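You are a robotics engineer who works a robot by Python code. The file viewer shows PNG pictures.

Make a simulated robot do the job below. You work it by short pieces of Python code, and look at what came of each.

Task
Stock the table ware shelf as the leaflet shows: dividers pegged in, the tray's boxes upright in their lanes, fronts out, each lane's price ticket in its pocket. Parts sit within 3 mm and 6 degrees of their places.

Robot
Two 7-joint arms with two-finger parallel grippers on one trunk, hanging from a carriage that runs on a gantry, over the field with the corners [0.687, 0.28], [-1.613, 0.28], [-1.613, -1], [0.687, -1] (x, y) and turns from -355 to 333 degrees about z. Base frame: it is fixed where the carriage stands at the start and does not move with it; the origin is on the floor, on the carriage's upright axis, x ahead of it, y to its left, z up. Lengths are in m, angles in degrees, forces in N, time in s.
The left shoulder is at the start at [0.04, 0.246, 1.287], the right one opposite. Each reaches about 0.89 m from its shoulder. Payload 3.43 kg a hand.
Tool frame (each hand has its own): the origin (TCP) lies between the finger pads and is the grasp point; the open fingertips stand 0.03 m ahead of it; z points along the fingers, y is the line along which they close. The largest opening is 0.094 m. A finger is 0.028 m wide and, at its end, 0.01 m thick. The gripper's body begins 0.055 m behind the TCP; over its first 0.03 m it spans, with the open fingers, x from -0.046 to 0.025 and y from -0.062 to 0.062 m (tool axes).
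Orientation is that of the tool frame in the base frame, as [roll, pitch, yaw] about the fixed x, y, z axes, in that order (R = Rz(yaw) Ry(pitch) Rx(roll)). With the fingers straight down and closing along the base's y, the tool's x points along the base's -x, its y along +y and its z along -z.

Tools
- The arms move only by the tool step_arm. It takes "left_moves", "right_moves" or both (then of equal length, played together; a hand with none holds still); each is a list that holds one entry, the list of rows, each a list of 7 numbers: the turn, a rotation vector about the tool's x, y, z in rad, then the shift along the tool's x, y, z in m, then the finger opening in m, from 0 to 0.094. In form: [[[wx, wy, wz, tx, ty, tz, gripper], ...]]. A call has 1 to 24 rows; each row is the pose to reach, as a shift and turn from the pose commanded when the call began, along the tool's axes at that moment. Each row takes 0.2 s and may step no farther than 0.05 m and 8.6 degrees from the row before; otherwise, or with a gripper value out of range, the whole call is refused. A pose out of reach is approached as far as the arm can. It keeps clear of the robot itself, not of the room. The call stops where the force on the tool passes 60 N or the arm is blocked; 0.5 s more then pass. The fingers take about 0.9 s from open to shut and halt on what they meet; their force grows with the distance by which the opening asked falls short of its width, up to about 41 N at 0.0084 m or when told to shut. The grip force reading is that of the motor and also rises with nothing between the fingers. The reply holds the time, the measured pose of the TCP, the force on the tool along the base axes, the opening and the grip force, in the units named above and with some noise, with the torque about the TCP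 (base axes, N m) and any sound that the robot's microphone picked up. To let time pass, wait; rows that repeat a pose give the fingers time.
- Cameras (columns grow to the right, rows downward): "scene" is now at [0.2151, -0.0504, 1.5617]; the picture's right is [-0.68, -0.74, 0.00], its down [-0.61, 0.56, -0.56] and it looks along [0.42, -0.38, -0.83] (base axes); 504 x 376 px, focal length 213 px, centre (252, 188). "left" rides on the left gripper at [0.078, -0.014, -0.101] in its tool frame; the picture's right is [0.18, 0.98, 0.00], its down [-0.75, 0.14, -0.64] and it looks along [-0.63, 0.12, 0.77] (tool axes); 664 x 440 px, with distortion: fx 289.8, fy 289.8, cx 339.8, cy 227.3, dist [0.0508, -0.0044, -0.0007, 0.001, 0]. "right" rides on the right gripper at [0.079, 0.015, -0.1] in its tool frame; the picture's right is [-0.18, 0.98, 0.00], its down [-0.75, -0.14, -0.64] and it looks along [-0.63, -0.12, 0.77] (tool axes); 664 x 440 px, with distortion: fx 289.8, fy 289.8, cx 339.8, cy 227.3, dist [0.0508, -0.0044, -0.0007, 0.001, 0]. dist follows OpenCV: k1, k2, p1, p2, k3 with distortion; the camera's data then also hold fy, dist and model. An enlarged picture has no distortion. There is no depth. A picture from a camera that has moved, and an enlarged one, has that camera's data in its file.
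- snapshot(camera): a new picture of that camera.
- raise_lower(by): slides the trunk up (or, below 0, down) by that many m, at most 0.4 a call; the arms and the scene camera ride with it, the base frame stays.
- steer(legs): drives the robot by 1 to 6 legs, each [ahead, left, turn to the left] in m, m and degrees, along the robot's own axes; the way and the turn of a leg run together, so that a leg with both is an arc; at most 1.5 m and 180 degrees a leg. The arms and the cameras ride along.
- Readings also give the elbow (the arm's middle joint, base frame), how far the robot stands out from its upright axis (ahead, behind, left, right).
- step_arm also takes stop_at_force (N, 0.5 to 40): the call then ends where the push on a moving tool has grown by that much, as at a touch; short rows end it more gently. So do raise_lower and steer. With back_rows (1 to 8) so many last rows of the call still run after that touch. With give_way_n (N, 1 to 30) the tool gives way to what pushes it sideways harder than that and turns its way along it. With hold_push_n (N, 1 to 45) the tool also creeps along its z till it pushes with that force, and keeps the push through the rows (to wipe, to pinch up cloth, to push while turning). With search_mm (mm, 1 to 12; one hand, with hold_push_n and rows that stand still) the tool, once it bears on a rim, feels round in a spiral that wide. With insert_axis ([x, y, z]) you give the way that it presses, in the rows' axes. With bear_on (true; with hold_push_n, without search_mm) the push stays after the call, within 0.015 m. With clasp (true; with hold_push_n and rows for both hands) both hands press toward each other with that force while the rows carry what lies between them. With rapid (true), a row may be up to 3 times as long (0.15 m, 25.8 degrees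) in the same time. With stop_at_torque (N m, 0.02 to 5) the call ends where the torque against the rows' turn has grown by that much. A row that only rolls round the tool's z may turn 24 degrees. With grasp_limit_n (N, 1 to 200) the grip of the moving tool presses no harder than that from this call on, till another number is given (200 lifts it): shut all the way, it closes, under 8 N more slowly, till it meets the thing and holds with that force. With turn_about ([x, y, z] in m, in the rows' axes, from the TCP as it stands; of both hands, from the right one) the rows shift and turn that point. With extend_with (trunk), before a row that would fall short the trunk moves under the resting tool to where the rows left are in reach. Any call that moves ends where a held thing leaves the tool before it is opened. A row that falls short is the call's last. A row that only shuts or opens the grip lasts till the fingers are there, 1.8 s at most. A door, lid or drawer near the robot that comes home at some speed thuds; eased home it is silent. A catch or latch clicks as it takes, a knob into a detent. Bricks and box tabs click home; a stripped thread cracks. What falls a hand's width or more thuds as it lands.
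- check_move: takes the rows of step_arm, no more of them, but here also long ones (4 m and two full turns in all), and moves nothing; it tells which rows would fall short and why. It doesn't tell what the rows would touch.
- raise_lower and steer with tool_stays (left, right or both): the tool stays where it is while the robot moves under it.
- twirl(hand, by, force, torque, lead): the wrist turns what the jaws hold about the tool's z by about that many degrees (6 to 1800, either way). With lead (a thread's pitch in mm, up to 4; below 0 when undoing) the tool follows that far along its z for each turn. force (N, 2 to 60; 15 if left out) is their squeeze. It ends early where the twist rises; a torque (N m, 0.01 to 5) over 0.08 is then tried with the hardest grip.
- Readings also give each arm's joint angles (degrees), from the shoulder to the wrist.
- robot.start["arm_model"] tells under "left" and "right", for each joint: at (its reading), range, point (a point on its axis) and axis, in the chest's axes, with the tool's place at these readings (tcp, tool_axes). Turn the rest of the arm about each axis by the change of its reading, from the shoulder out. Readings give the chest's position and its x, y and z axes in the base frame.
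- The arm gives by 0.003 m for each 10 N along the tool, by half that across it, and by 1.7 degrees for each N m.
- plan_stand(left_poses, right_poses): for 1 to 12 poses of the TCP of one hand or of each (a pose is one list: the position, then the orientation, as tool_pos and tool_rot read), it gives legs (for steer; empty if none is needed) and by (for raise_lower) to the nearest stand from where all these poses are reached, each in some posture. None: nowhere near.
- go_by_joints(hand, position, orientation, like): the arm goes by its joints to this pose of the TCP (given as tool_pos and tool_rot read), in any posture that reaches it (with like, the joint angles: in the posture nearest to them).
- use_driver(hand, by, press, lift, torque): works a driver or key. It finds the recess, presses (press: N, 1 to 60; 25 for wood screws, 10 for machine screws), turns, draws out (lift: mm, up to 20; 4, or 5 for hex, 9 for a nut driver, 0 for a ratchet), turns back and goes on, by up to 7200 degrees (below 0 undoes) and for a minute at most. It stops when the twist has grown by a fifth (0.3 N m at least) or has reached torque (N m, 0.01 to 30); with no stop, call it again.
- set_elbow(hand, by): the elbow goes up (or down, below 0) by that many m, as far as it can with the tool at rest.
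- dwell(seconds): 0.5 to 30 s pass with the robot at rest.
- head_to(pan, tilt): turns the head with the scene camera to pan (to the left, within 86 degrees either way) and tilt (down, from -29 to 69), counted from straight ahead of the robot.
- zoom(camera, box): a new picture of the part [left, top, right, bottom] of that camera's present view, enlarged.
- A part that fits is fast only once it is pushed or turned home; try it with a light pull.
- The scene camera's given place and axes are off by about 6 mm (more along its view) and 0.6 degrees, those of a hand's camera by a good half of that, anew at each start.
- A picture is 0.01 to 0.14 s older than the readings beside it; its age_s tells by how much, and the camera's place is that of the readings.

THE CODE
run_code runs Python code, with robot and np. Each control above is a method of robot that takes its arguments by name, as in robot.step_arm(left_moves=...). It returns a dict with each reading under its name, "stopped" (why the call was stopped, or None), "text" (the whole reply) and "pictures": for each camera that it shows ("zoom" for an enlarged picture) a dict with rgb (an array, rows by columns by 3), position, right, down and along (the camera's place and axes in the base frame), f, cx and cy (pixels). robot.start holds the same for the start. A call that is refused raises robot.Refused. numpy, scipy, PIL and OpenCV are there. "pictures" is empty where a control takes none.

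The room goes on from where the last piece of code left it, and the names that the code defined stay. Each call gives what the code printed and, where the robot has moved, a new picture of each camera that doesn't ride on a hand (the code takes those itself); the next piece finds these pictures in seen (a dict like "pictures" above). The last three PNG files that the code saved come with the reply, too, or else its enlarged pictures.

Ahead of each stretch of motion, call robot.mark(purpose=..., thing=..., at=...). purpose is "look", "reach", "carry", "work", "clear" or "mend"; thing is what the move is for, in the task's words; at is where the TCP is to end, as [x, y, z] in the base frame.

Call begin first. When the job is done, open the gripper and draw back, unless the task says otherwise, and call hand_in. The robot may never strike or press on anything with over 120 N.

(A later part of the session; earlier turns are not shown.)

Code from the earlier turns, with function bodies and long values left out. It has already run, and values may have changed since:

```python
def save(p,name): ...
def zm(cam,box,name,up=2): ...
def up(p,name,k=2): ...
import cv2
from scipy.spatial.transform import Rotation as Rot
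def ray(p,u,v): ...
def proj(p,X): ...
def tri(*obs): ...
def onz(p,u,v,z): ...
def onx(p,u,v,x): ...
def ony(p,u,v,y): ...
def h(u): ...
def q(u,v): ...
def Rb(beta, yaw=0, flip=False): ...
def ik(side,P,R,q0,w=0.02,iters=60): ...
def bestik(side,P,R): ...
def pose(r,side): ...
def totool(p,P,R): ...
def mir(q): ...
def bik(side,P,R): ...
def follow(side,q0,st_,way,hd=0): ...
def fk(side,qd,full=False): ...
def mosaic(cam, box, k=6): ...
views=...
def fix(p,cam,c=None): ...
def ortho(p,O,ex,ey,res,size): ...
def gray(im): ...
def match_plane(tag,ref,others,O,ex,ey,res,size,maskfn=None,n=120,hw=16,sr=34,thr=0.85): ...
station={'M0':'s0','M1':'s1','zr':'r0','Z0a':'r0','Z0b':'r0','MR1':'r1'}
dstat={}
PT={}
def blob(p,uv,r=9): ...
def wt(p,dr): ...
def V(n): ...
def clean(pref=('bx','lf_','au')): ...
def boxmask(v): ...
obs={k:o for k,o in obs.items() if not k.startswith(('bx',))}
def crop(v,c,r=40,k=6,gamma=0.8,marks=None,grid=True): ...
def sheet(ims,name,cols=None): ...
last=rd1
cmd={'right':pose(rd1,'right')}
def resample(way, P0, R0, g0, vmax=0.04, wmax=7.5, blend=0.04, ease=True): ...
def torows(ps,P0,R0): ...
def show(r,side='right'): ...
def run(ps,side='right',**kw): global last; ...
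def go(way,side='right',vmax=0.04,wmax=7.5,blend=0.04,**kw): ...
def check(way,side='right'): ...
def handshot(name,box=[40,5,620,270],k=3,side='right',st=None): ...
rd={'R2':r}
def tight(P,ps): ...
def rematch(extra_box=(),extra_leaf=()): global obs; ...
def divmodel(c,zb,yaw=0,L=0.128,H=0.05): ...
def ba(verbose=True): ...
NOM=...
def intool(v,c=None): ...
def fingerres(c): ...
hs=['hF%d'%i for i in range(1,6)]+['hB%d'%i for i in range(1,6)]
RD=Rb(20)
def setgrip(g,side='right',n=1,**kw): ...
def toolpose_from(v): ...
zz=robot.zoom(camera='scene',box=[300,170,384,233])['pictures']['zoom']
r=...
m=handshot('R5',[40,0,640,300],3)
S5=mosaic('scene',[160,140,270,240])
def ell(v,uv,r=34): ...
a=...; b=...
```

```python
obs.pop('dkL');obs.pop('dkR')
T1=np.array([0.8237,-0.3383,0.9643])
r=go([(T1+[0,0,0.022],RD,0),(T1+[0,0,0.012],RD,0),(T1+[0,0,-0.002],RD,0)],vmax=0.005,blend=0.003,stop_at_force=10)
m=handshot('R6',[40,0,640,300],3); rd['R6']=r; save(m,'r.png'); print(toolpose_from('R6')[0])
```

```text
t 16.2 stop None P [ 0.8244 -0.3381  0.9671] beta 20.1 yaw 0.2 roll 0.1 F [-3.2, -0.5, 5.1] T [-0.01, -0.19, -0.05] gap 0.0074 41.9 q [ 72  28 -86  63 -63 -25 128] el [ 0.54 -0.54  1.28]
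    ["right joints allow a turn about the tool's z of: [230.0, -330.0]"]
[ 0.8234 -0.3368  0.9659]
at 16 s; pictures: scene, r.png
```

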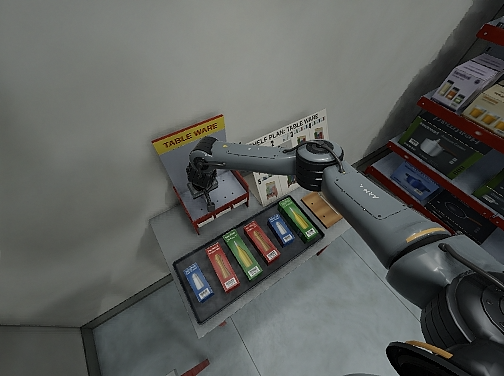

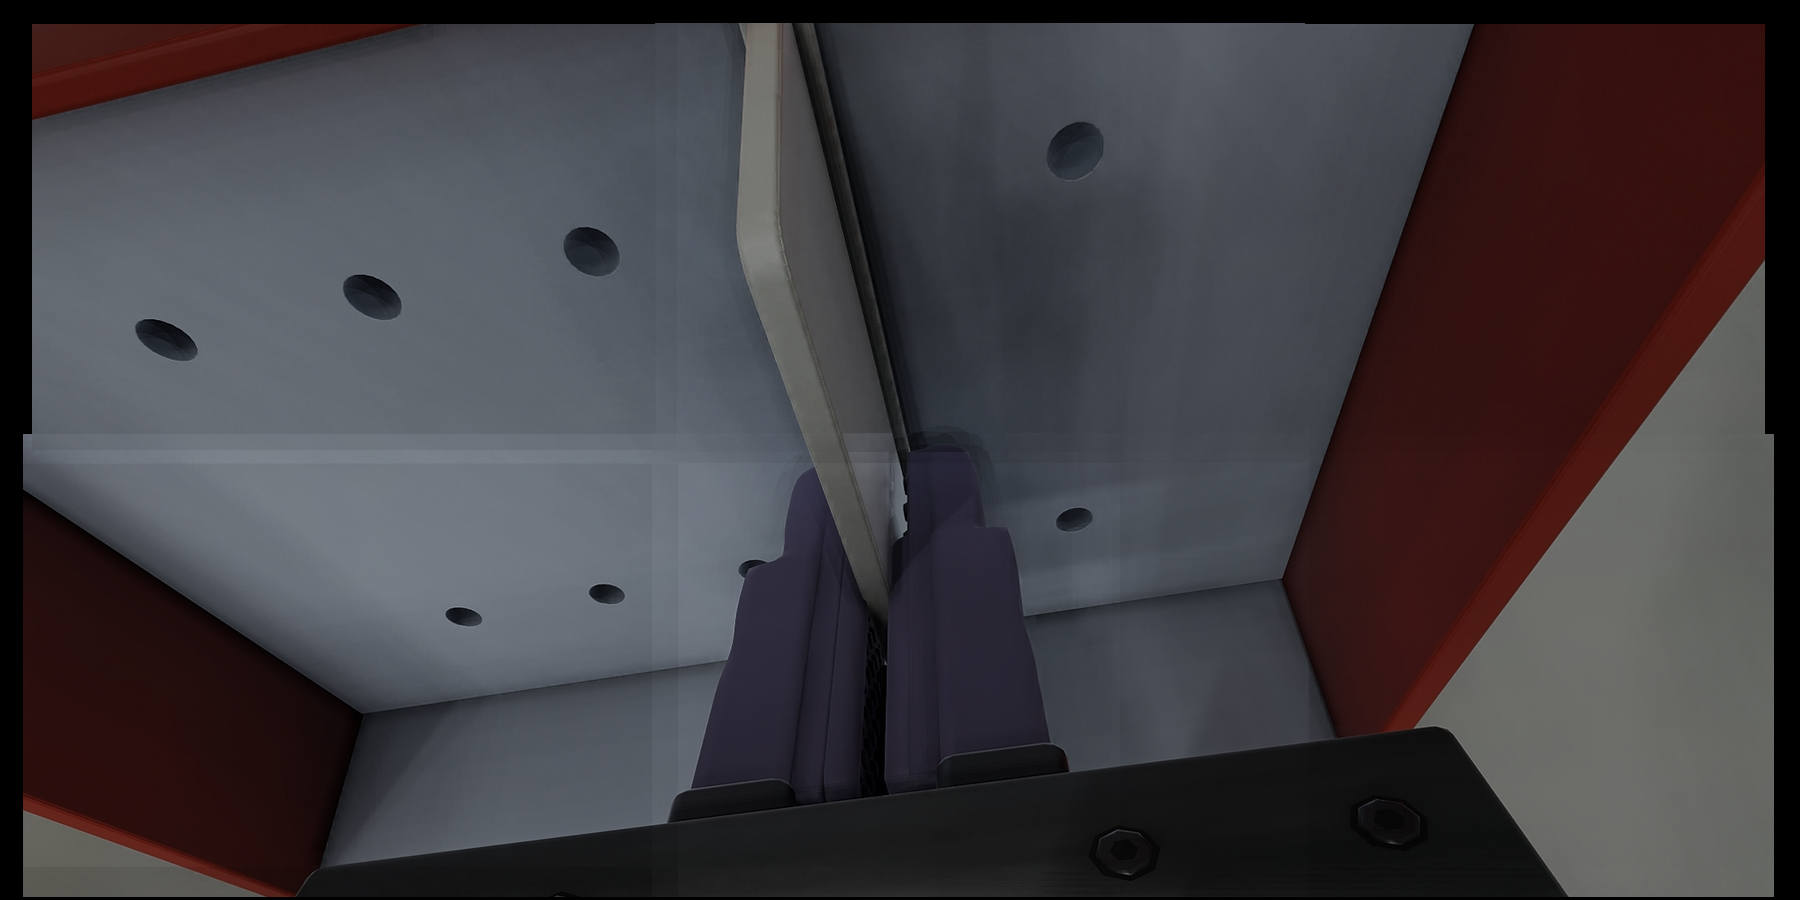

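```python
for k,uv in dict(hF1=(1075,151),hF3=(591,251),hF4=(372,297),hF5=(166,340),hB1=(1074,519),hB4=(607,593),hB5=(463,617)).items():
    c,a,b=ell('R6',uv,42 if 'F' in k else 24); obs[k]['R6']=c
print(ba())
for k in hs+['d2fp','d1bp']: print(k,PT[k])
for v in('R3g','R5','R6'): print(v,toolpose_from(v)[0],Rot.from_matrix(toolpose_from(v)[1]@RD.T).as_rotvec(degrees=True))
hc=(PT['hF2']+PT['hB2'])/2
mm=divmodel(hc,hc[2],L=.13)
sheet([crop('R6',(830,330),(130,310),2,marks=mm),crop('R3',(830,330),(130,310),2,marks=divmodel((0.5711,-0.7398),0.8165,L=.13))],'b.png')
```

```text
M0 272 med 0.04 max 1.6 [-0.1  0.1  0.1  0.   0.   0. ]
M1 275 med 0.04 max 1.5 [ 0.1 -0.1 -0.1 -0.1  0.2  0. ]
zr 1 med 0.48 max 0.5 [-0.1 -0.3 -0.1  1.8 -0.3 -0.5]
Z0a 60 med 0.05 max 0.3 [-0.1 -0.3 -0.1  1.8 -0.3 -0.5]
Z0b 24 med 0.06 max 0.3 [-0.1 -0.3 -0.1  1.8 -0.3 -0.5]
MR1 200 med 0.07 max 2.1 [-0.1 -0.   0.6 -1.1  0.  -0.3]
R2 29 med 0.09 max 0.4 [-0.2  0.2 -0.4 -0.1 -0.6  0.4]
R3 3 med 0.17 max 0.2 [ 0.1 -0.  -0.1  0.1  0.3 -0.1]
R5 8 med 0.13 max 0.4 [ 1.2  0.4 -0.2 -0.3  1.4  0. ]
R6 7 med 0.16 max 0.3 [-0.9 -0.2  0.3 -0.2 -0.9  0.2]
scene [ 3.3 -2.4  8.6 -3.  17.1  2.9] +- [0.9 1.1 1.  1.3 1.1 1.1]
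right [ 1.2  6.3  1.   6.2 -1.7 -2.3] +- [0.2 0.9 0.9 1.2 1.  0.8]
fingers (array([ 0.2376,  0.0243,  0.0961, -0.1303, -0.1478, -0.3986,  0.065 ,  0.4375,  0.1387,  0.7011,  0.5012,  0.5505,  0.306 , -0.3656, -0.2969, -0.2823, -0.197 ,
        0.1532]), [array([0.0131, 0.0041, 0.0297]), array([0.013 , 0.0147, 0.0008])])
[('lfBL', 'MR1', 2.1)]
hF1 [ 0.7861 -0.304   0.9198]
hF2 [ 0.786  -0.3379  0.9201]
hF3 [ 0.786  -0.3719  0.9202]
hF4 [ 0.786  -0.4059  0.9201]
hF5 [ 0.786  -0.4398  0.9201]
hB1 [ 0.8614 -0.304   0.9195]
hB2 [ 0.8612 -0.3379  0.9198]
hB3 [ 0.8608 -0.3719  0.9201]
hB4 [ 0.8609 -0.4059  0.9199]
hB5 [ 0.861  -0.4398  0.9199]
d2fp [ 0.5064 -0.7963  0.8174]
d1bp [ 0.6357 -0.7359  0.8193]
R3g [ 0.5701 -0.7394  0.8617] [ 0.205  -0.0844  0.2268]
R5 [ 0.817  -0.3381  1.0012] [0.0178 0.0681 0.1703]
R6 [ 0.8235 -0.3378  0.9655] [ 0.0042 -0.0001  0.1421]
at 16 s; pictures: b.png
```

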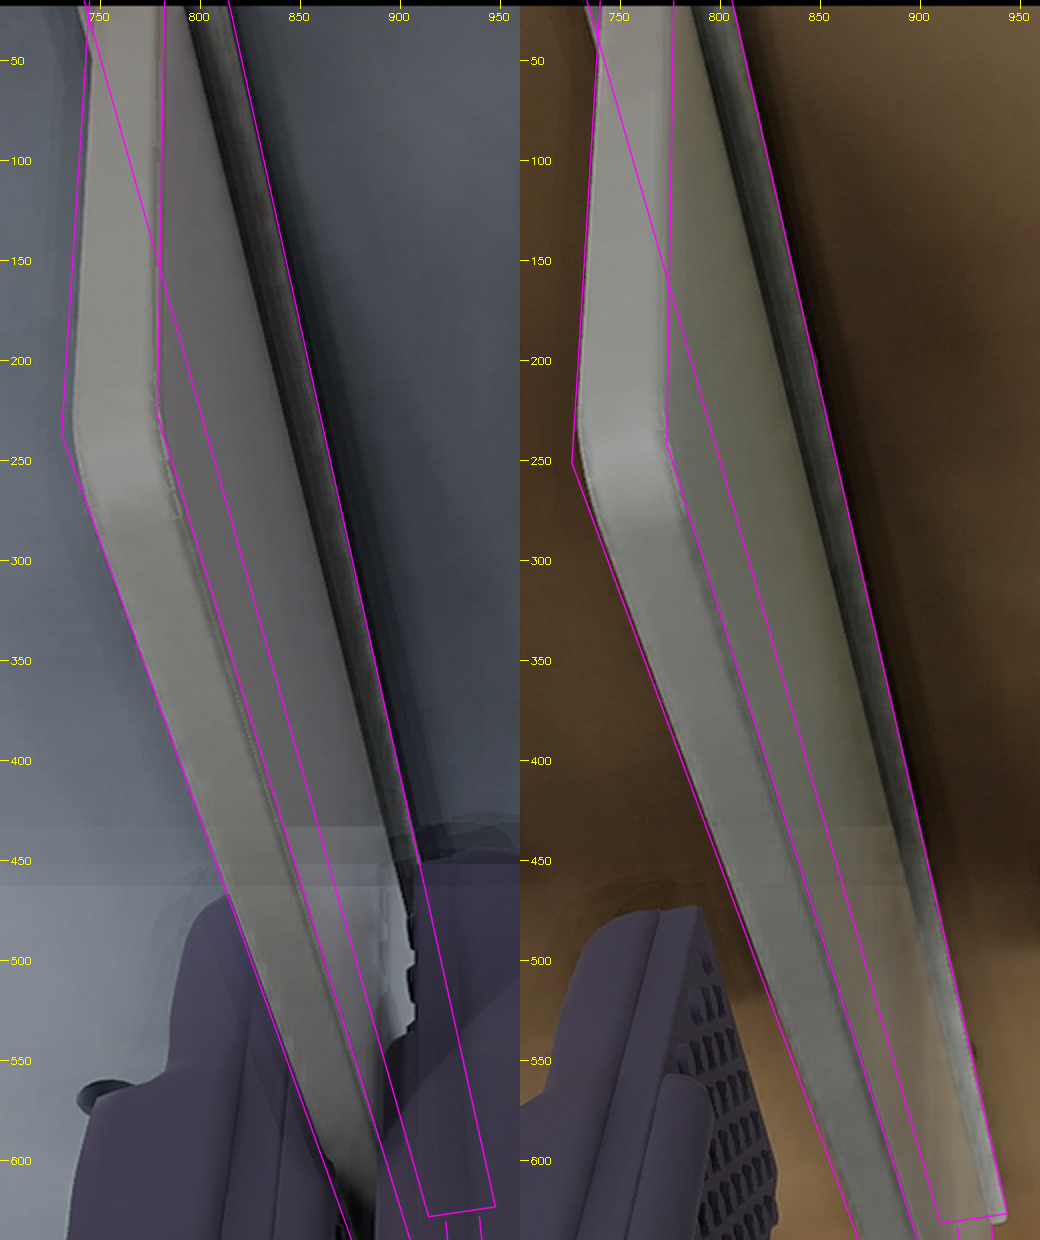

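```python
robot.mark(purpose='work',thing='first divider',at=[0.8237,-0.3383,0.964])
ax=list(map(float,cmd['right'][1].T@np.array([0,0,-1.])))
r=run([(*cmd['right'],0.0)]*6,hold_push_n=20,insert_axis=ax)
m=handshot('R7',[40,0,640,300],3); rd['R7']=r; print(toolpose_from('R7')[0])
sheet([crop('R6',(830,330),(330,310),1),crop('R7',(830,330),(330,310),1)],'b.png')
```

```text
t 17.6 stop None P [ 0.8245 -0.3381  0.9671] beta 20.1 yaw 0.2 roll 0.1 F [-7.9, -0.6, 19.2] T [-0.06, 0.09, -0.05] gap 0.0074 41.0 q [ 72  28 -85  63 -63 -25 128] el [ 0.54 -0.54  1.28]
    ["right joints allow a turn about the tool's z of: [230.0, -330.0]"]
[ 0.8235 -0.3368  0.9658]
at 18 s; pictures: scene, b.png
```

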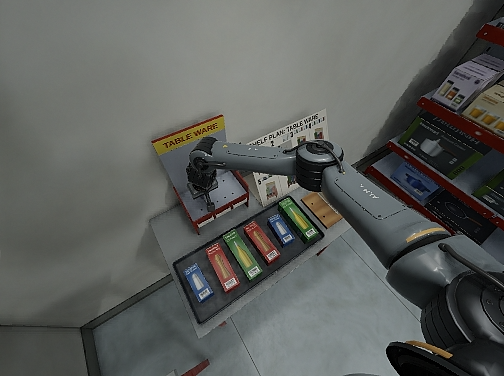

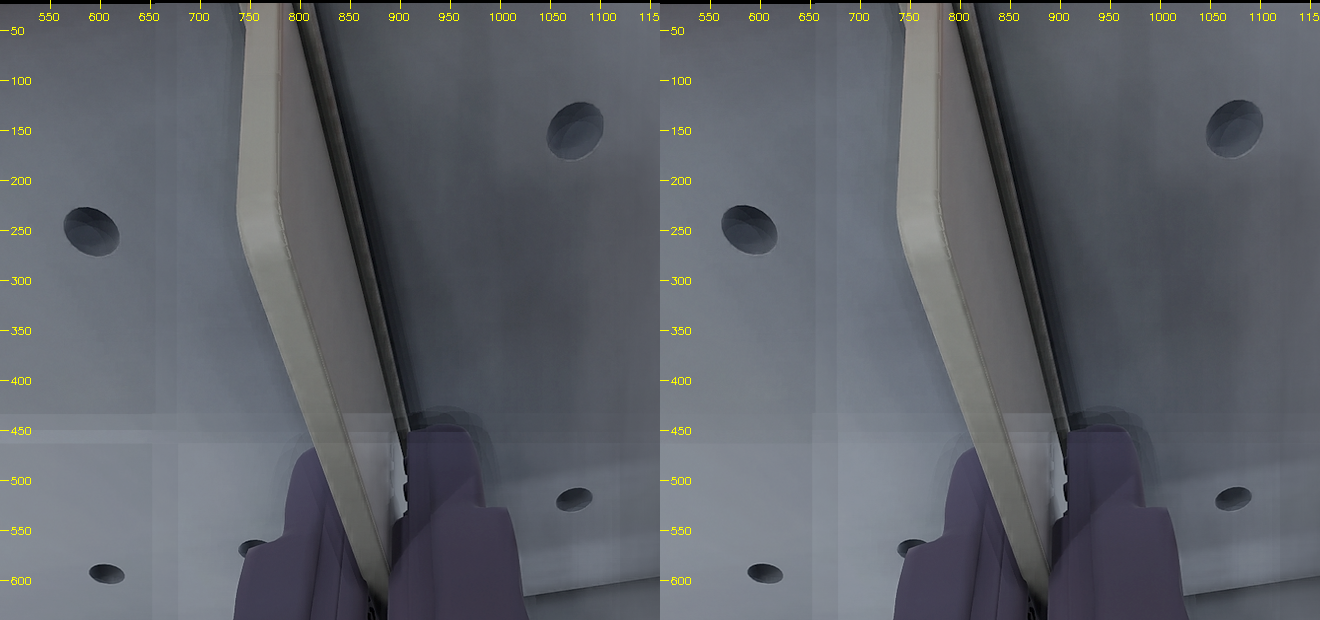

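```python
def sync(side='right',tol=0.0015):
    P,R=pose(last,side); d=P-cmd[side][0]; dr=Rot.from_matrix(R@cmd[side][1].T).as_rotvec(degrees=True)
    print('   off',(d*1000).round(1),dr.round(2))
    cmd[side]=(P if np.linalg.norm(d)>tol else cmd[side][0], R if np.linalg.norm(dr)>0.6 else cmd[side][1])
robot.mark(purpose='clear',thing='first divider',at=[0.81,-0.345,1.03])
P,R=cmd['right']
r=run([(P,R,0.03)]*2+resample([(P+[-0.005,0,0.04],RD,0.03),([0.79,-0.35,1.03],RD,0.03)],P,R,0.03,vmax=0.03,blend=0.03)); sync()
m=handshot('R8',[40,0,640,300],3); rd['R8']=r; save(m,'r.png')
robot.mark(purpose='reach',thing='second divider',at=[0.571,-0.80,0.861])
G2=np.array([0.571,-0.7998,0.860])
r=go([([0.64,-0.5,1.02],RD,0.03),(G2+[0,0.01,0.11],RD,0.03),(G2+[0,0,0.06],RD,0.03)],blend=0.05); sync()
m=handshot('R9',[40,0,640,300],3); rd['R9']=r
sheet([crop('R9',(700,450),(680,440),1,marks=divmodel((0.5711,-0.7998),0.8165,L=.13))],'b.png')
```

```text
t 20.3 stop None P [ 0.7885 -0.3497  1.021 ] beta 20.1 yaw 0.2 roll -0.0 F [-0.3, -0.3, -0.7] T [0.02, 0.01, 0.0] gap 0.0303 0.1 q [ 74  36 -81  79 -73 -28 137] el [ 0.53 -0.58  1.29]
    ["right joints allow a turn about the tool's z of: [40.0, -340.0]"]
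   off [0. 0. 0.] [0. 0. 0.]
t 24.0 stop None P [ 0.5688 -0.798   0.9184] beta 20.0 yaw -0.2 roll -0.0 F [0.3, -0.2, -0.2] T [-0.01, 0.02, 0.04] gap 0.0303 0.0 q [ 51  96 -96  95 -25  -2  98] el [ 0.27 -0.8   1.37]
    ["right joints allow a turn about the tool's z of: [70.0, -270.0]"]
   off [-2.2  1.8 -1.6] [-0.  -0.  -0.2]
at 24 s; pictures: scene, r.png, b.png
```

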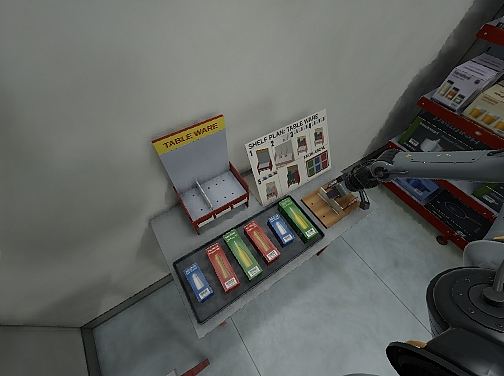

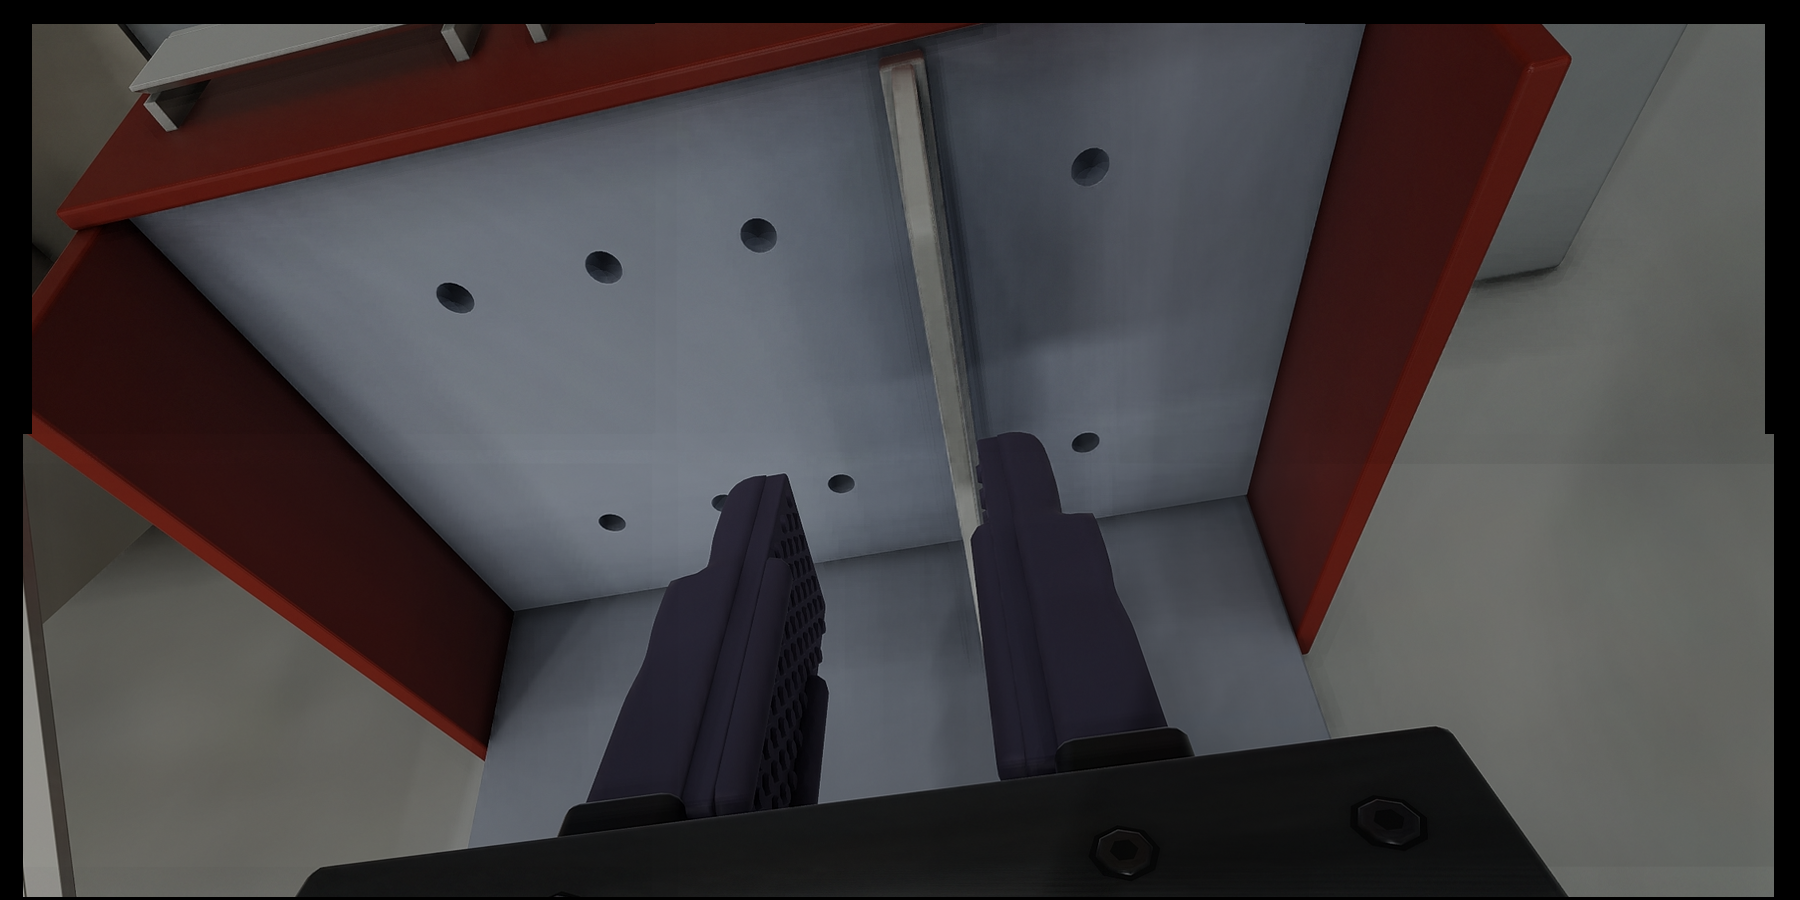

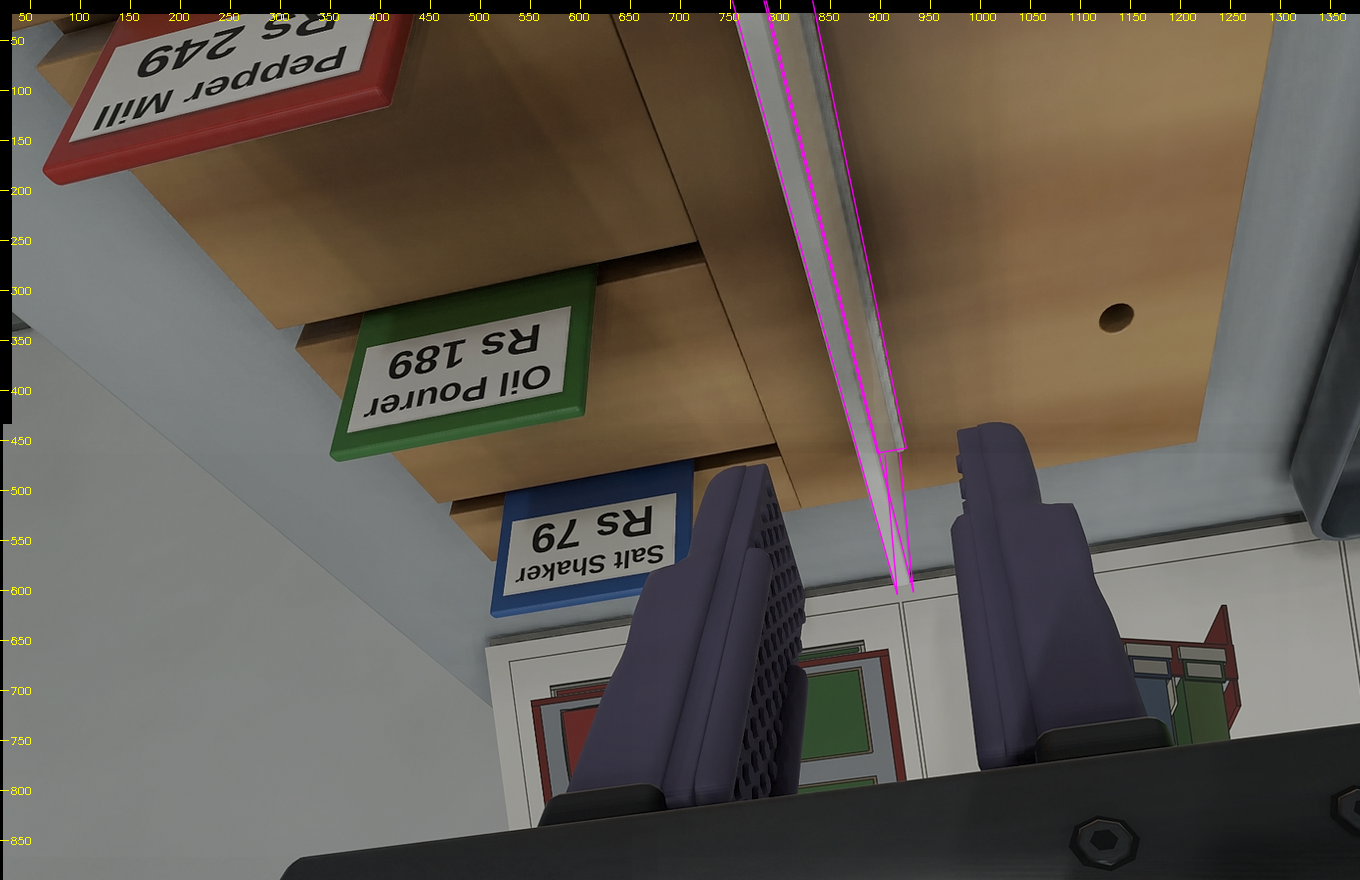

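```python
Pc=toolpose_from('R9')[0]; print(Pc)
cmd['right']=((Pc+pose(last,'right')[0])/2,cmd['right'][1])
r=go([(G2+[0,0,0.03],RD,0.026),(G2+[0,0,0.001],RD,0.022)],vmax=0.025,blend=0.02)
m=handshot('R10',[40,0,640,300],3); rd['R10']=r; print(toolpose_from('R10')[0])
sheet([crop('R10',(700,450),(680,440),1,marks=divmodel((0.5711,-0.7998),0.8165,L=.13))],'b.png')
```

```text
[ 0.5675 -0.7982  0.9193]
t 25.6 stop None P [ 0.5707 -0.8009  0.8624] beta 19.8 yaw -0.2 roll -0.4 F [-0.6, 0.0, -0.1] T [0.01, 0.0, 0.0] gap 0.0265 0.0 q [ 47  88 -99  86 -18  -2  99] el [ 0.3  -0.79  1.34]
    ["right joints allow a turn about the tool's z of: [70.0, -270.0]"]
[ 0.5708 -0.801   0.861 ]
at 26 s; pictures: scene, b.png
```

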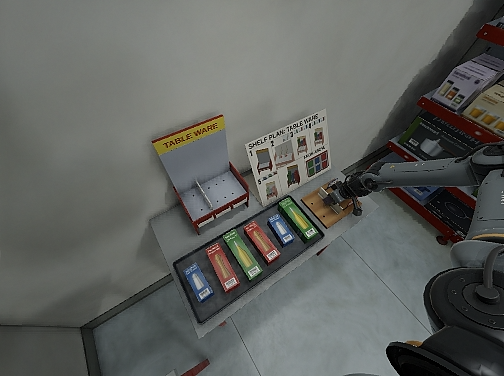

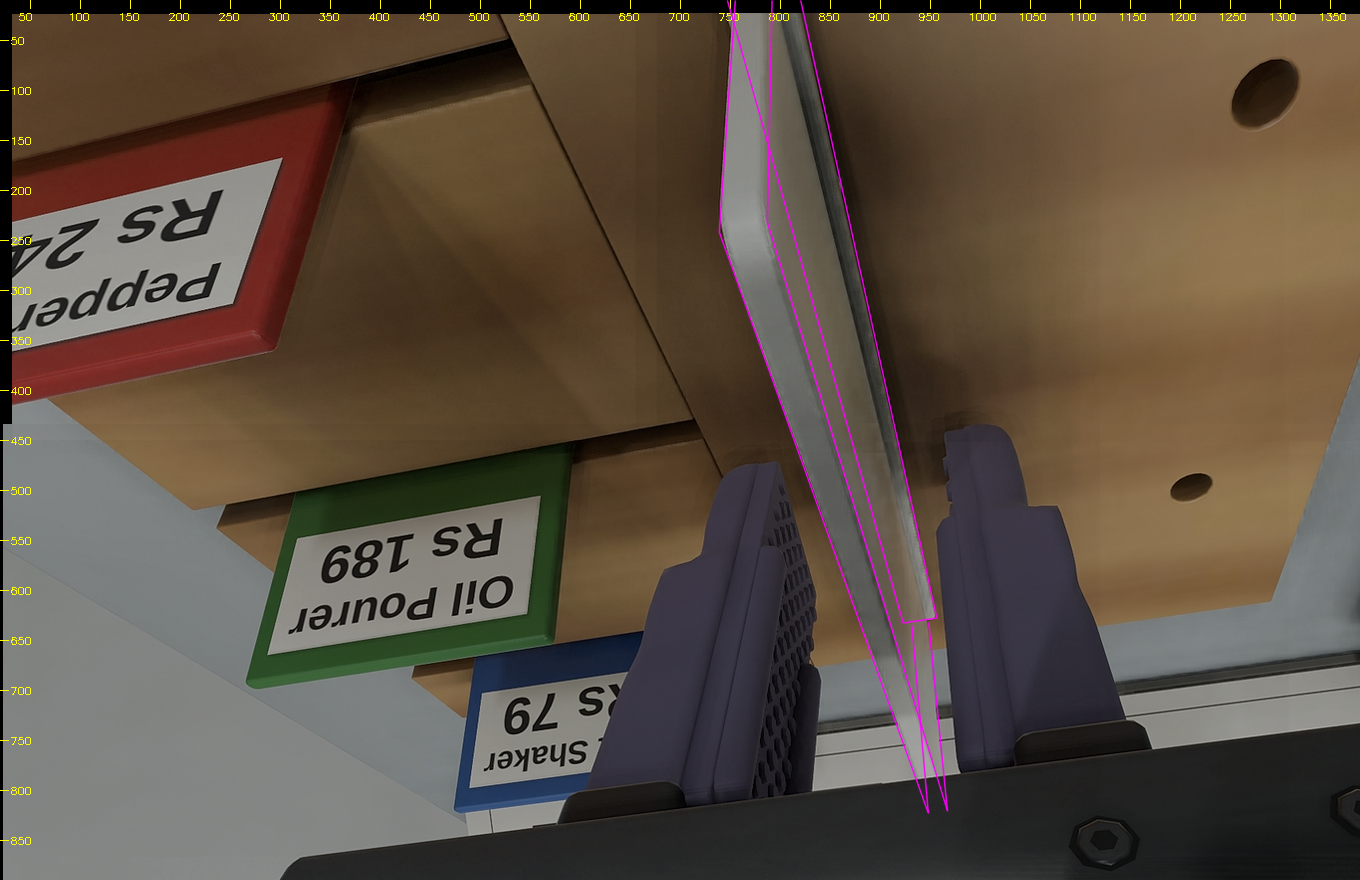

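```python
P,R=cmd['right']; P=P+[0,0.001,0]
r=run([(P,R,0.012),(P,R,0.0),(P,R,0.0)])
m=handshot('R10g',[200,0,480,300],3); Pg2=toolpose_from('R10g')[0]; print(Pg2)
robot.mark(purpose='carry',thing='second divider',at=[0.824,-0.406,0.966])
r=go([(P+[0,0,0.02],RD,0.0)],vmax=0.008,blend=0,stop_at_force=15)
r=go([(P+[0,0,0.05],RD,0.0),([0.585,-0.765,1.015],RD,0.0)],vmax=0.035,blend=0.03)
m=handshot('R11',[40,0,640,300],3); rd['R11']=r; save(m,'r.png')
```

```text
t 26.5 stop None P [ 0.5719 -0.8003  0.8616] beta 20.0 yaw -0.3 roll 0.1 F [-0.5, -0.7, 1.9] T [0.02, -0.03, 0.04] gap 0.0071 41.1 q [  47   88 -100   86  -17   -1   99] el [ 0.31 -0.79  1.34]
    ["right joints allow a turn about the tool's z of: [70.0, -270.0]"]
[ 0.5723 -0.7993  0.8615]
t 27.8 stop None P [ 0.5716 -0.7992  0.8807] beta 20.0 yaw -0.2 roll 0.1 F [-0.9, 0.9, -0.4] T [0.0, -0.02, -0.02] gap 0.0071 40.5 q [ 48  91 -98  89 -20  -2  99] el [ 0.3  -0.79  1.35]
    ["right joints allow a turn about the tool's z of: [70.0, -270.0]"]
t 29.2 stop None P [ 0.5848 -0.7664  1.0151] beta 20.0 yaw -0.3 roll 0.1 F [0.5, 0.4, -1.0] T [0.01, 0.0, -0.03] gap 0.0071 40.9 q [ 57 103 -84 106 -44  -5 103] el [ 0.24 -0.8   1.39]
    ["right joints allow a turn about the tool's z of: [70.0, -280.0]"]
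at 29 s; pictures: scene, r.png
```

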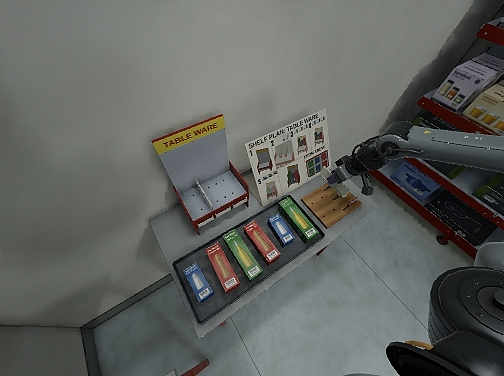

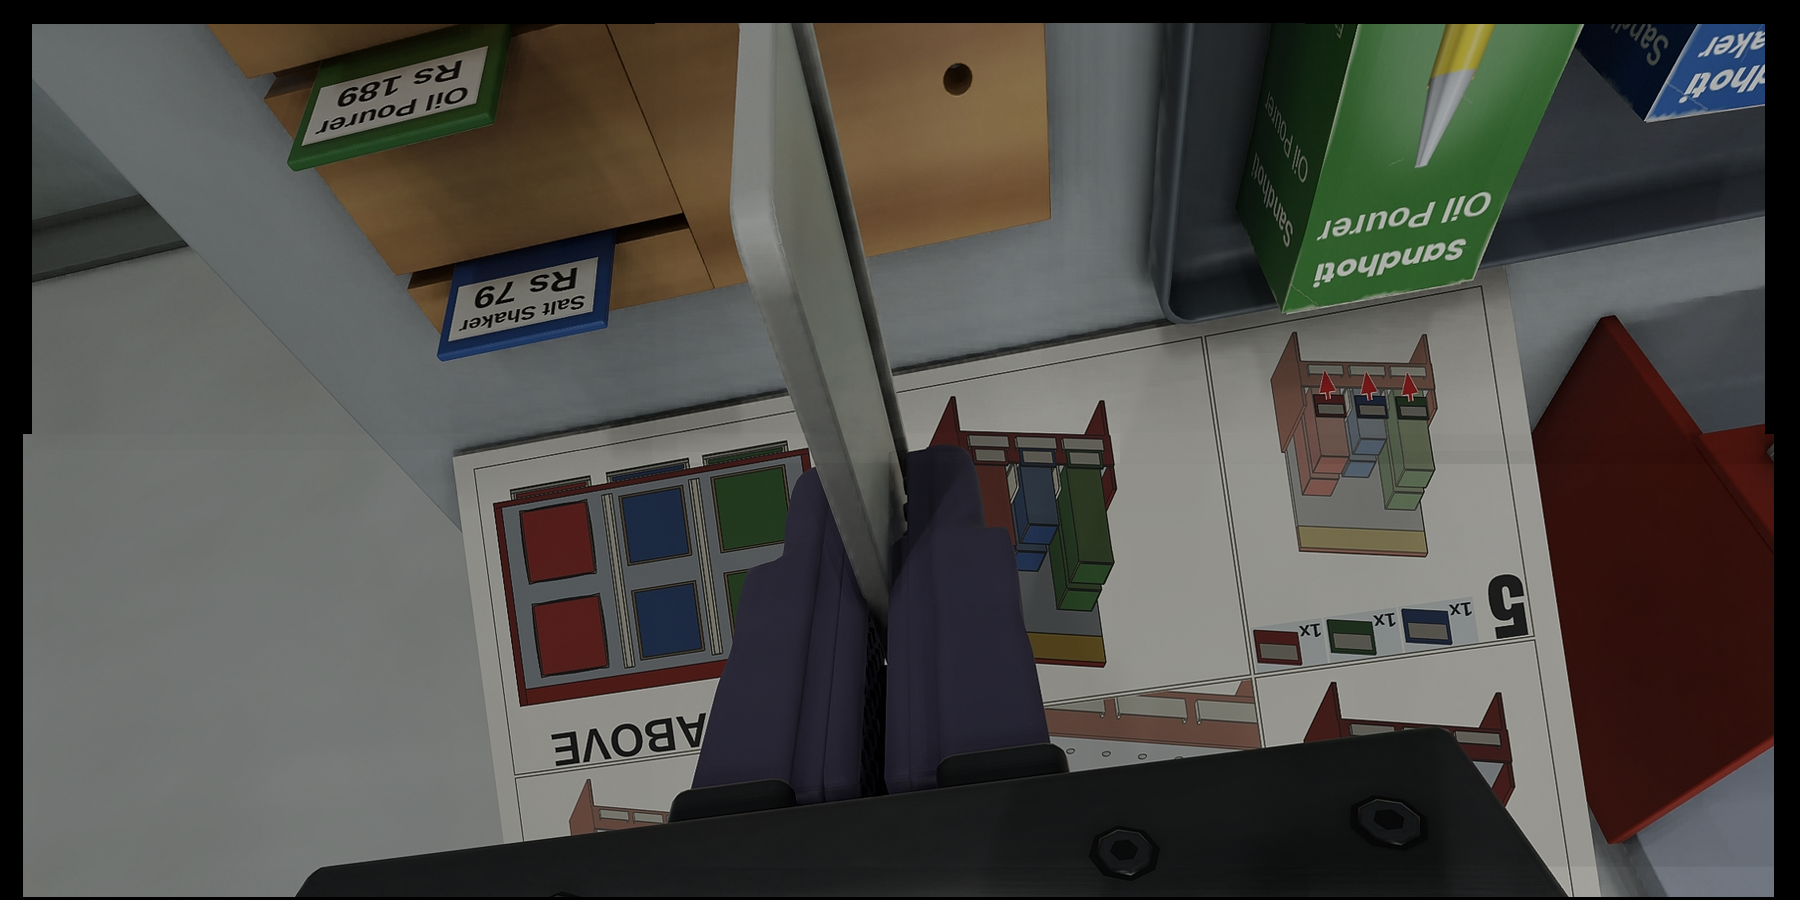

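```python
handshot('R11z',[180,130,330,260],6,st='R11')
T2=np.array([0.8236,-0.4059,0.9655])
r=go([([0.64,-0.49,1.03],RD,0),([0.76,-0.412,1.025],RD,0),(T2+[-0.002,0,0.03],RD,0)],vmax=0.04,blend=0.05)
m=handshot('R12',[40,0,640,300],3); rd['R12']=r; save(m,'r.png'); print(toolpose_from('R12')[0])
```

```text
t 32.4 stop None P [ 0.8241 -0.4074  0.9937] beta 20.0 yaw -0.3 roll 0.1 F [0.4, 0.7, 0.4] T [-0.03, 0.01, 0.0] gap 0.0071 41.5 q [ 72  38 -81  70 -66 -24 125] el [ 0.52 -0.6   1.28]
    ["right joints allow a turn about the tool's z of: [260.0, -330.0]"]
[ 0.8247 -0.4076  0.9954]
at 32 s; pictures: scene, r.png
```

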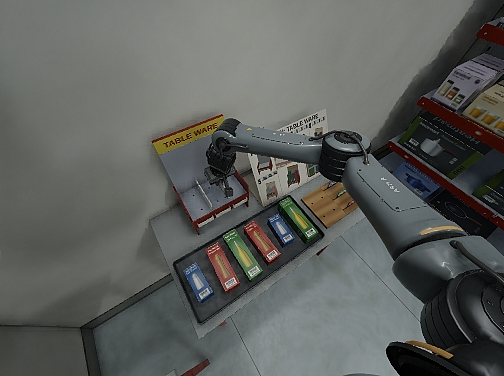

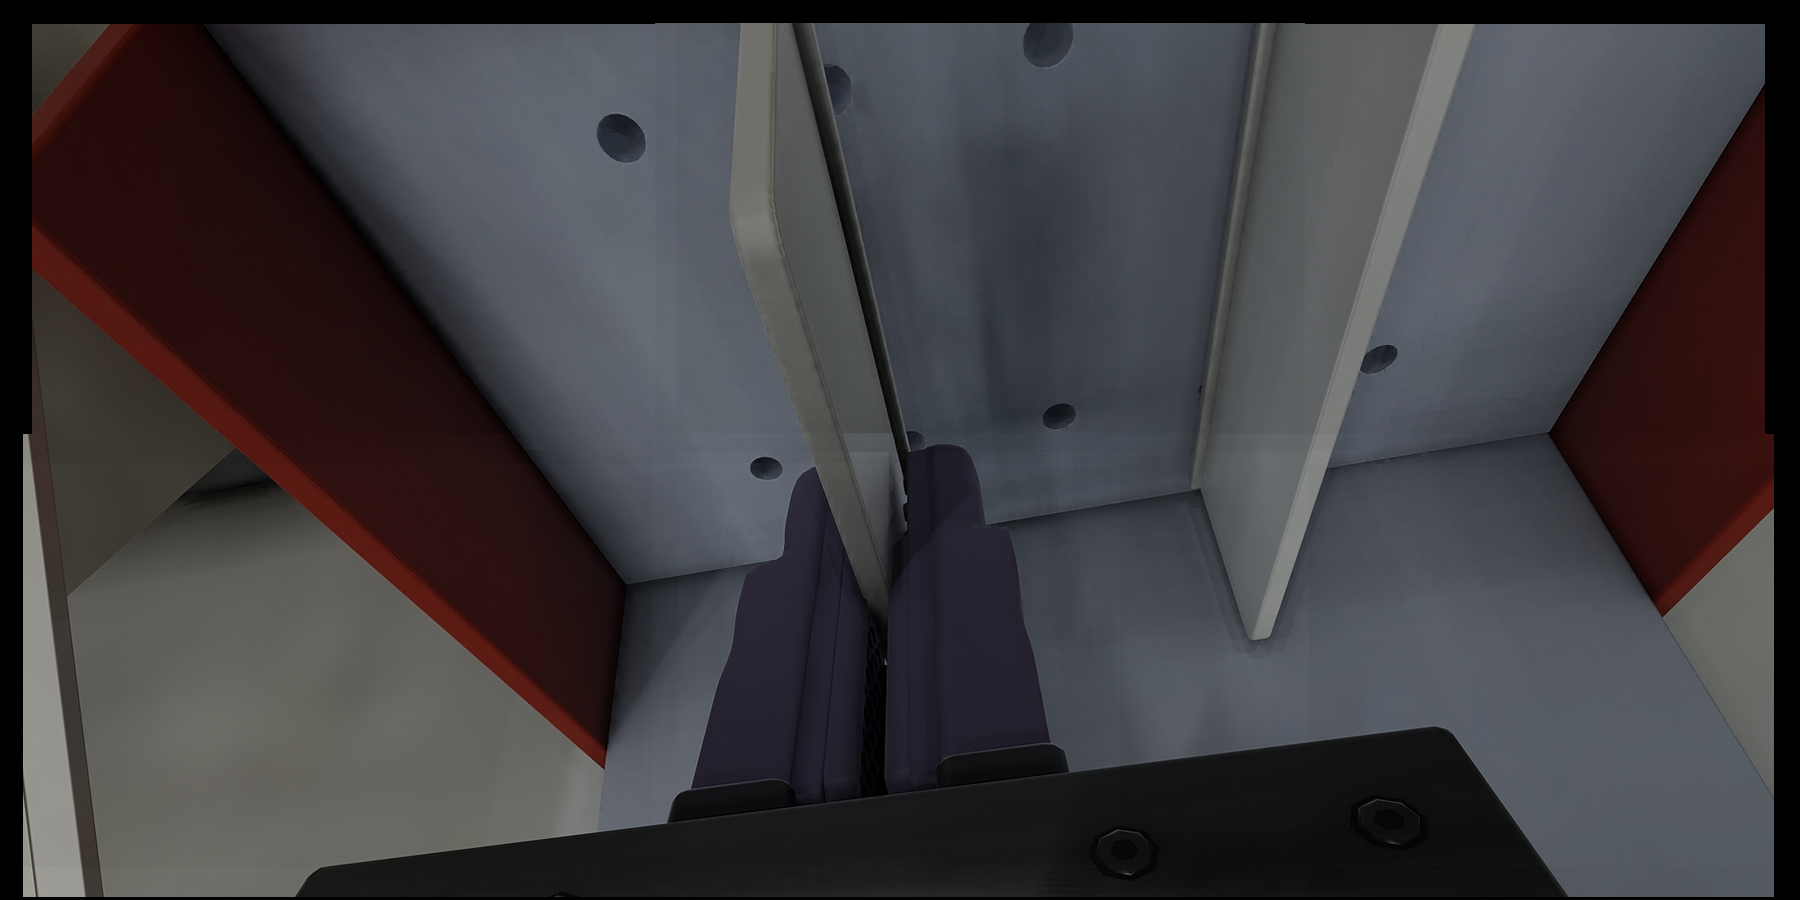

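```python
for v,d in {'R12':dict(hF5=(621,138),hB5=(766,468),hB3=(1059,416)),'R8':dict(hF1=(1090,166),hF3=(758,235),hF4=(604,267),hF5=(455,298),hB1=(1085,442),hB3=(841,483),hB5=(612,522))}.items():
    for k,uv in d.items(): obs[k][v]=ell(v,uv,34 if 'F' in k else 22)[0]
obs['dkL']={'R5':(1239,485),'R6':(1282.5,578.5),'R8':(1247,495),'R12':(1549,432)}
obs['dkR']={'R5':(410,616),'R6':(362,713),'R8':(513,610),'R12':(626,583.5)}
obs['rh1']={'R9':ell('R9',(1136,327),26)[0],'R10':ell('R10',(1211,497),30)[0],'R11':ell('R11',(958,79),24)[0]}
obs['rkBL'].update({'R9':(1216,451),'R10':(1291,611),'R11':(1050,219)})
rematch(['R2','R11'],['R2','R11','R11z']); clean()
print(ba())
for k in hs+['dkL','dkR','rh1','rkBL','d2fp','d1bp']: print(k,PT[k])
for v in('R3g','R6','R10','R10g','R12'): print(v,toolpose_from(v)[0],Rot.from_matrix(toolpose_from(v)[1]@RD.T).as_rotvec(degrees=True))
print(cmd['right'][0])
sheet([crop('R6',(790,230),70,4),crop('R12',(790,230),70,4)],'b.png')
```

```text
M0 265 med 0.04 max 1.6 [-0.1  0.1  0.  -0.1  0.1  0. ]
M1 268 med 0.05 max 1.6 [ 0.1 -0.1 -0.  -0.   0.2  0. ]
zr 1 med 0.48 max 0.5 [-0.1 -0.4 -0.   1.9 -0.4 -0.3]
Z0a 53 med 0.05 max 0.1 [-0.1 -0.4 -0.   1.9 -0.4 -0.3]
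Z0b 26 med 0.08 max 0.4 [-0.1 -0.4 -0.   1.9 -0.4 -0.3]
MR1 196 med 0.09 max 2.1 [-0.4  0.   0.6 -1.1 -0.1 -0.1]
R2 36 med 0.09 max 0.7 [-0.3  0.1  0.   0.4 -0.8  0.7]
R3 3 med 0.14 max 0.2 [ 0.2 -0.1  0.1  0.1  0.2 -0.1]
R5 10 med 0.23 max 0.8 [ 1.5  0.5  0.1 -0.2  1.5  0.4]
R6 9 med 0.17 max 0.4 [-0.7 -0.1  0.6  0.1 -0.7  0.7]
R8 9 med 0.21 max 0.5 [-0.5  0.3 -0.  -0.8 -0.4 -0.1]
R9 2 med 0.14 max 0.2 [ 0.1 -0.2 -0.1  0.3  0.2  0. ]
R10 2 med 0.25 max 0.4 [ 0.2  0.5 -0.  -0.7  0.2  0.3]
R11 62 med 0.11 max 1.2 [-0.3 -0.  -0.8 -0.3 -0.5 -1. ]
R11z 12 med 0.11 max 0.2 [-0.3 -0.  -0.8 -0.3 -0.5 -1. ]
R12 5 med 0.35 max 0.5 [ 0.3 -0.5 -0.5  0.7  0.7 -0.9]
scene [ 3.2 -3.   8.2 -3.3 16.7  3. ] +- [0.9 1.  1.  1.2 1.1 1. ]
right [ 1.2  6.8  0.8  6.2 -1.4 -2.3] +- [0.2 0.8 0.9 1.1 0.9 0.7]
fingers (array([ 0.161 ,  0.0822,  0.072 , -0.1671, -0.1318, -0.386 ,  0.0324,  0.4284, -0.1372,  0.3135,  0.4657,  0.5782,  0.2861, -0.3819, -0.2844, -0.2753, -0.2004,
        0.1453]), [array([0.0129, 0.0041, 0.0293]), array([0.0128, 0.0147, 0.0004])])
[('lfBL', 'MR1', 2.1)]
hF1 [ 0.7865 -0.3038  0.9202]
hF2 [ 0.7866 -0.3377  0.9202]
hF3 [ 0.7864 -0.3717  0.9204]
hF4 [ 0.7866 -0.4058  0.9202]
hF5 [ 0.7866 -0.4397  0.9203]
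hB1 [ 0.8618 -0.3037  0.9199]
hB2 [ 0.8618 -0.3377  0.9199]
hB3 [ 0.8619 -0.3718  0.9198]
hB4 [ 0.8616 -0.4057  0.92  ]
hB5 [ 0.8617 -0.4398  0.92  ]
dkL [ 0.8958 -0.2551  0.9189]
dkR [ 0.8942 -0.4897  0.9196]
rh1 [ 0.6087 -0.74    0.8158]
rkBL [ 0.6558 -0.7152  0.8159]
d2fp [ 0.5067 -0.7963  0.8178]
d1bp [ 0.636  -0.736   0.8197]
R3g [ 0.5701 -0.7394  0.8617] [ 0.205  -0.0844  0.2268]
R6 [ 0.8238 -0.3376  0.9654] [0.0356 0.0085 0.1379]
R10 [ 0.5712 -0.8008  0.8615] [-0.3247  0.2636 -0.296 ]
R10g [ 0.5723 -0.7993  0.8615] [ 0.0668  0.0791 -0.3107]
R12 [ 0.824  -0.4071  0.9952] [ 0.1243  0.1076 -0.3889]
[ 0.8216 -0.4059  0.9955]
at 32 s; pictures: b.png
```

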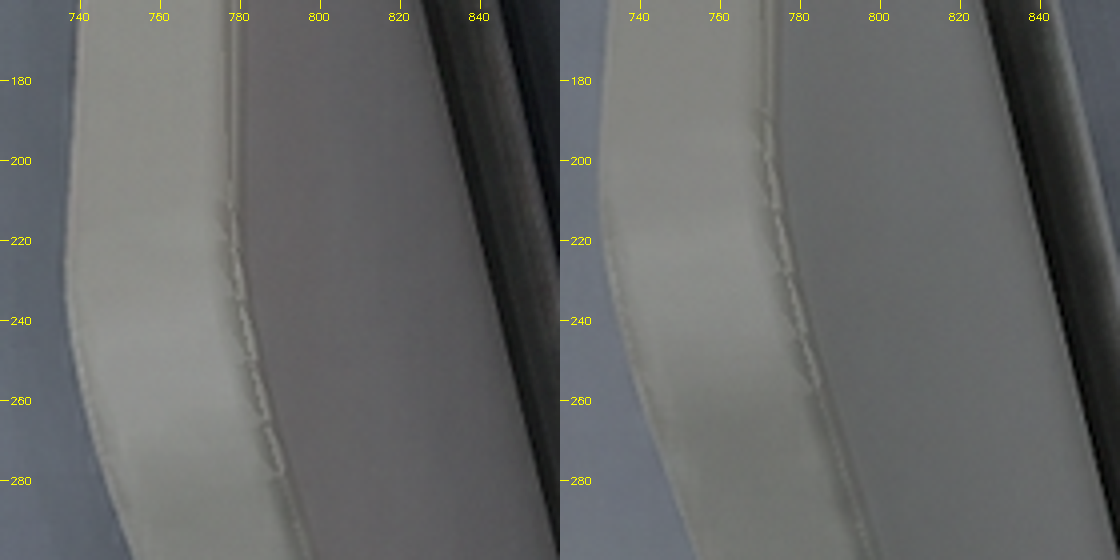

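```python
cmd['right']=toolpose_from('R12')
T2=np.array([0.8255,-0.4057,0.9650])
r=go([(T2+[0,0,0.022],RD,0),(T2+[0,0,-0.002],RD,0)],vmax=0.005,blend=0.003,stop_at_force=10)
if pose(r,'right')[0][2]<0.9685:
    robot.mark(purpose='work',thing='second divider',at=list(map(float,T2)))
    r=run([(*cmd['right'],0.0)]*6,hold_push_n=20,insert_axis=ax)
m=handshot('R13',[40,0,640,300],3); rd['R13']=r; print(toolpose_from('R13')[0])
hc=(PT['hF4']+PT['hB4'])/2
sheet([crop('R13',(900,350),(680,340),1,marks=divmodel(hc,hc[2],L=.13)+divmodel((PT['hF2']+PT['hB2'])/2,hc[2],L=.13))],'b.png')
```

```text
t 34.3 stop None P [ 0.8256 -0.4055  0.9651] beta 20.0 yaw 0.2 roll -0.3 F [-3.8, -0.2, 7.1] T [-0.01, -0.09, -0.03] gap 0.0071 40.7 q [ 70  37 -82  67 -62 -25 122] el [ 0.52 -0.59  1.27]
    ["right joints allow a turn about the tool's z of: [250.0, -330.0]"]
t 35.7 stop None P [ 0.8257 -0.4055  0.9651] beta 20.0 yaw 0.2 roll -0.3 F [-10.2, -1.1, 21.7] T [0.0, 0.01, -0.05] gap 0.0071 41.2 q [ 70  37 -82  67 -62 -25 122] el [ 0.52 -0.59  1.27]
    ["right joints allow a turn about the tool's z of: [250.0, -330.0]"]
[ 0.8266 -0.4057  0.9655]
at 36 s; pictures: scene, b.png
```

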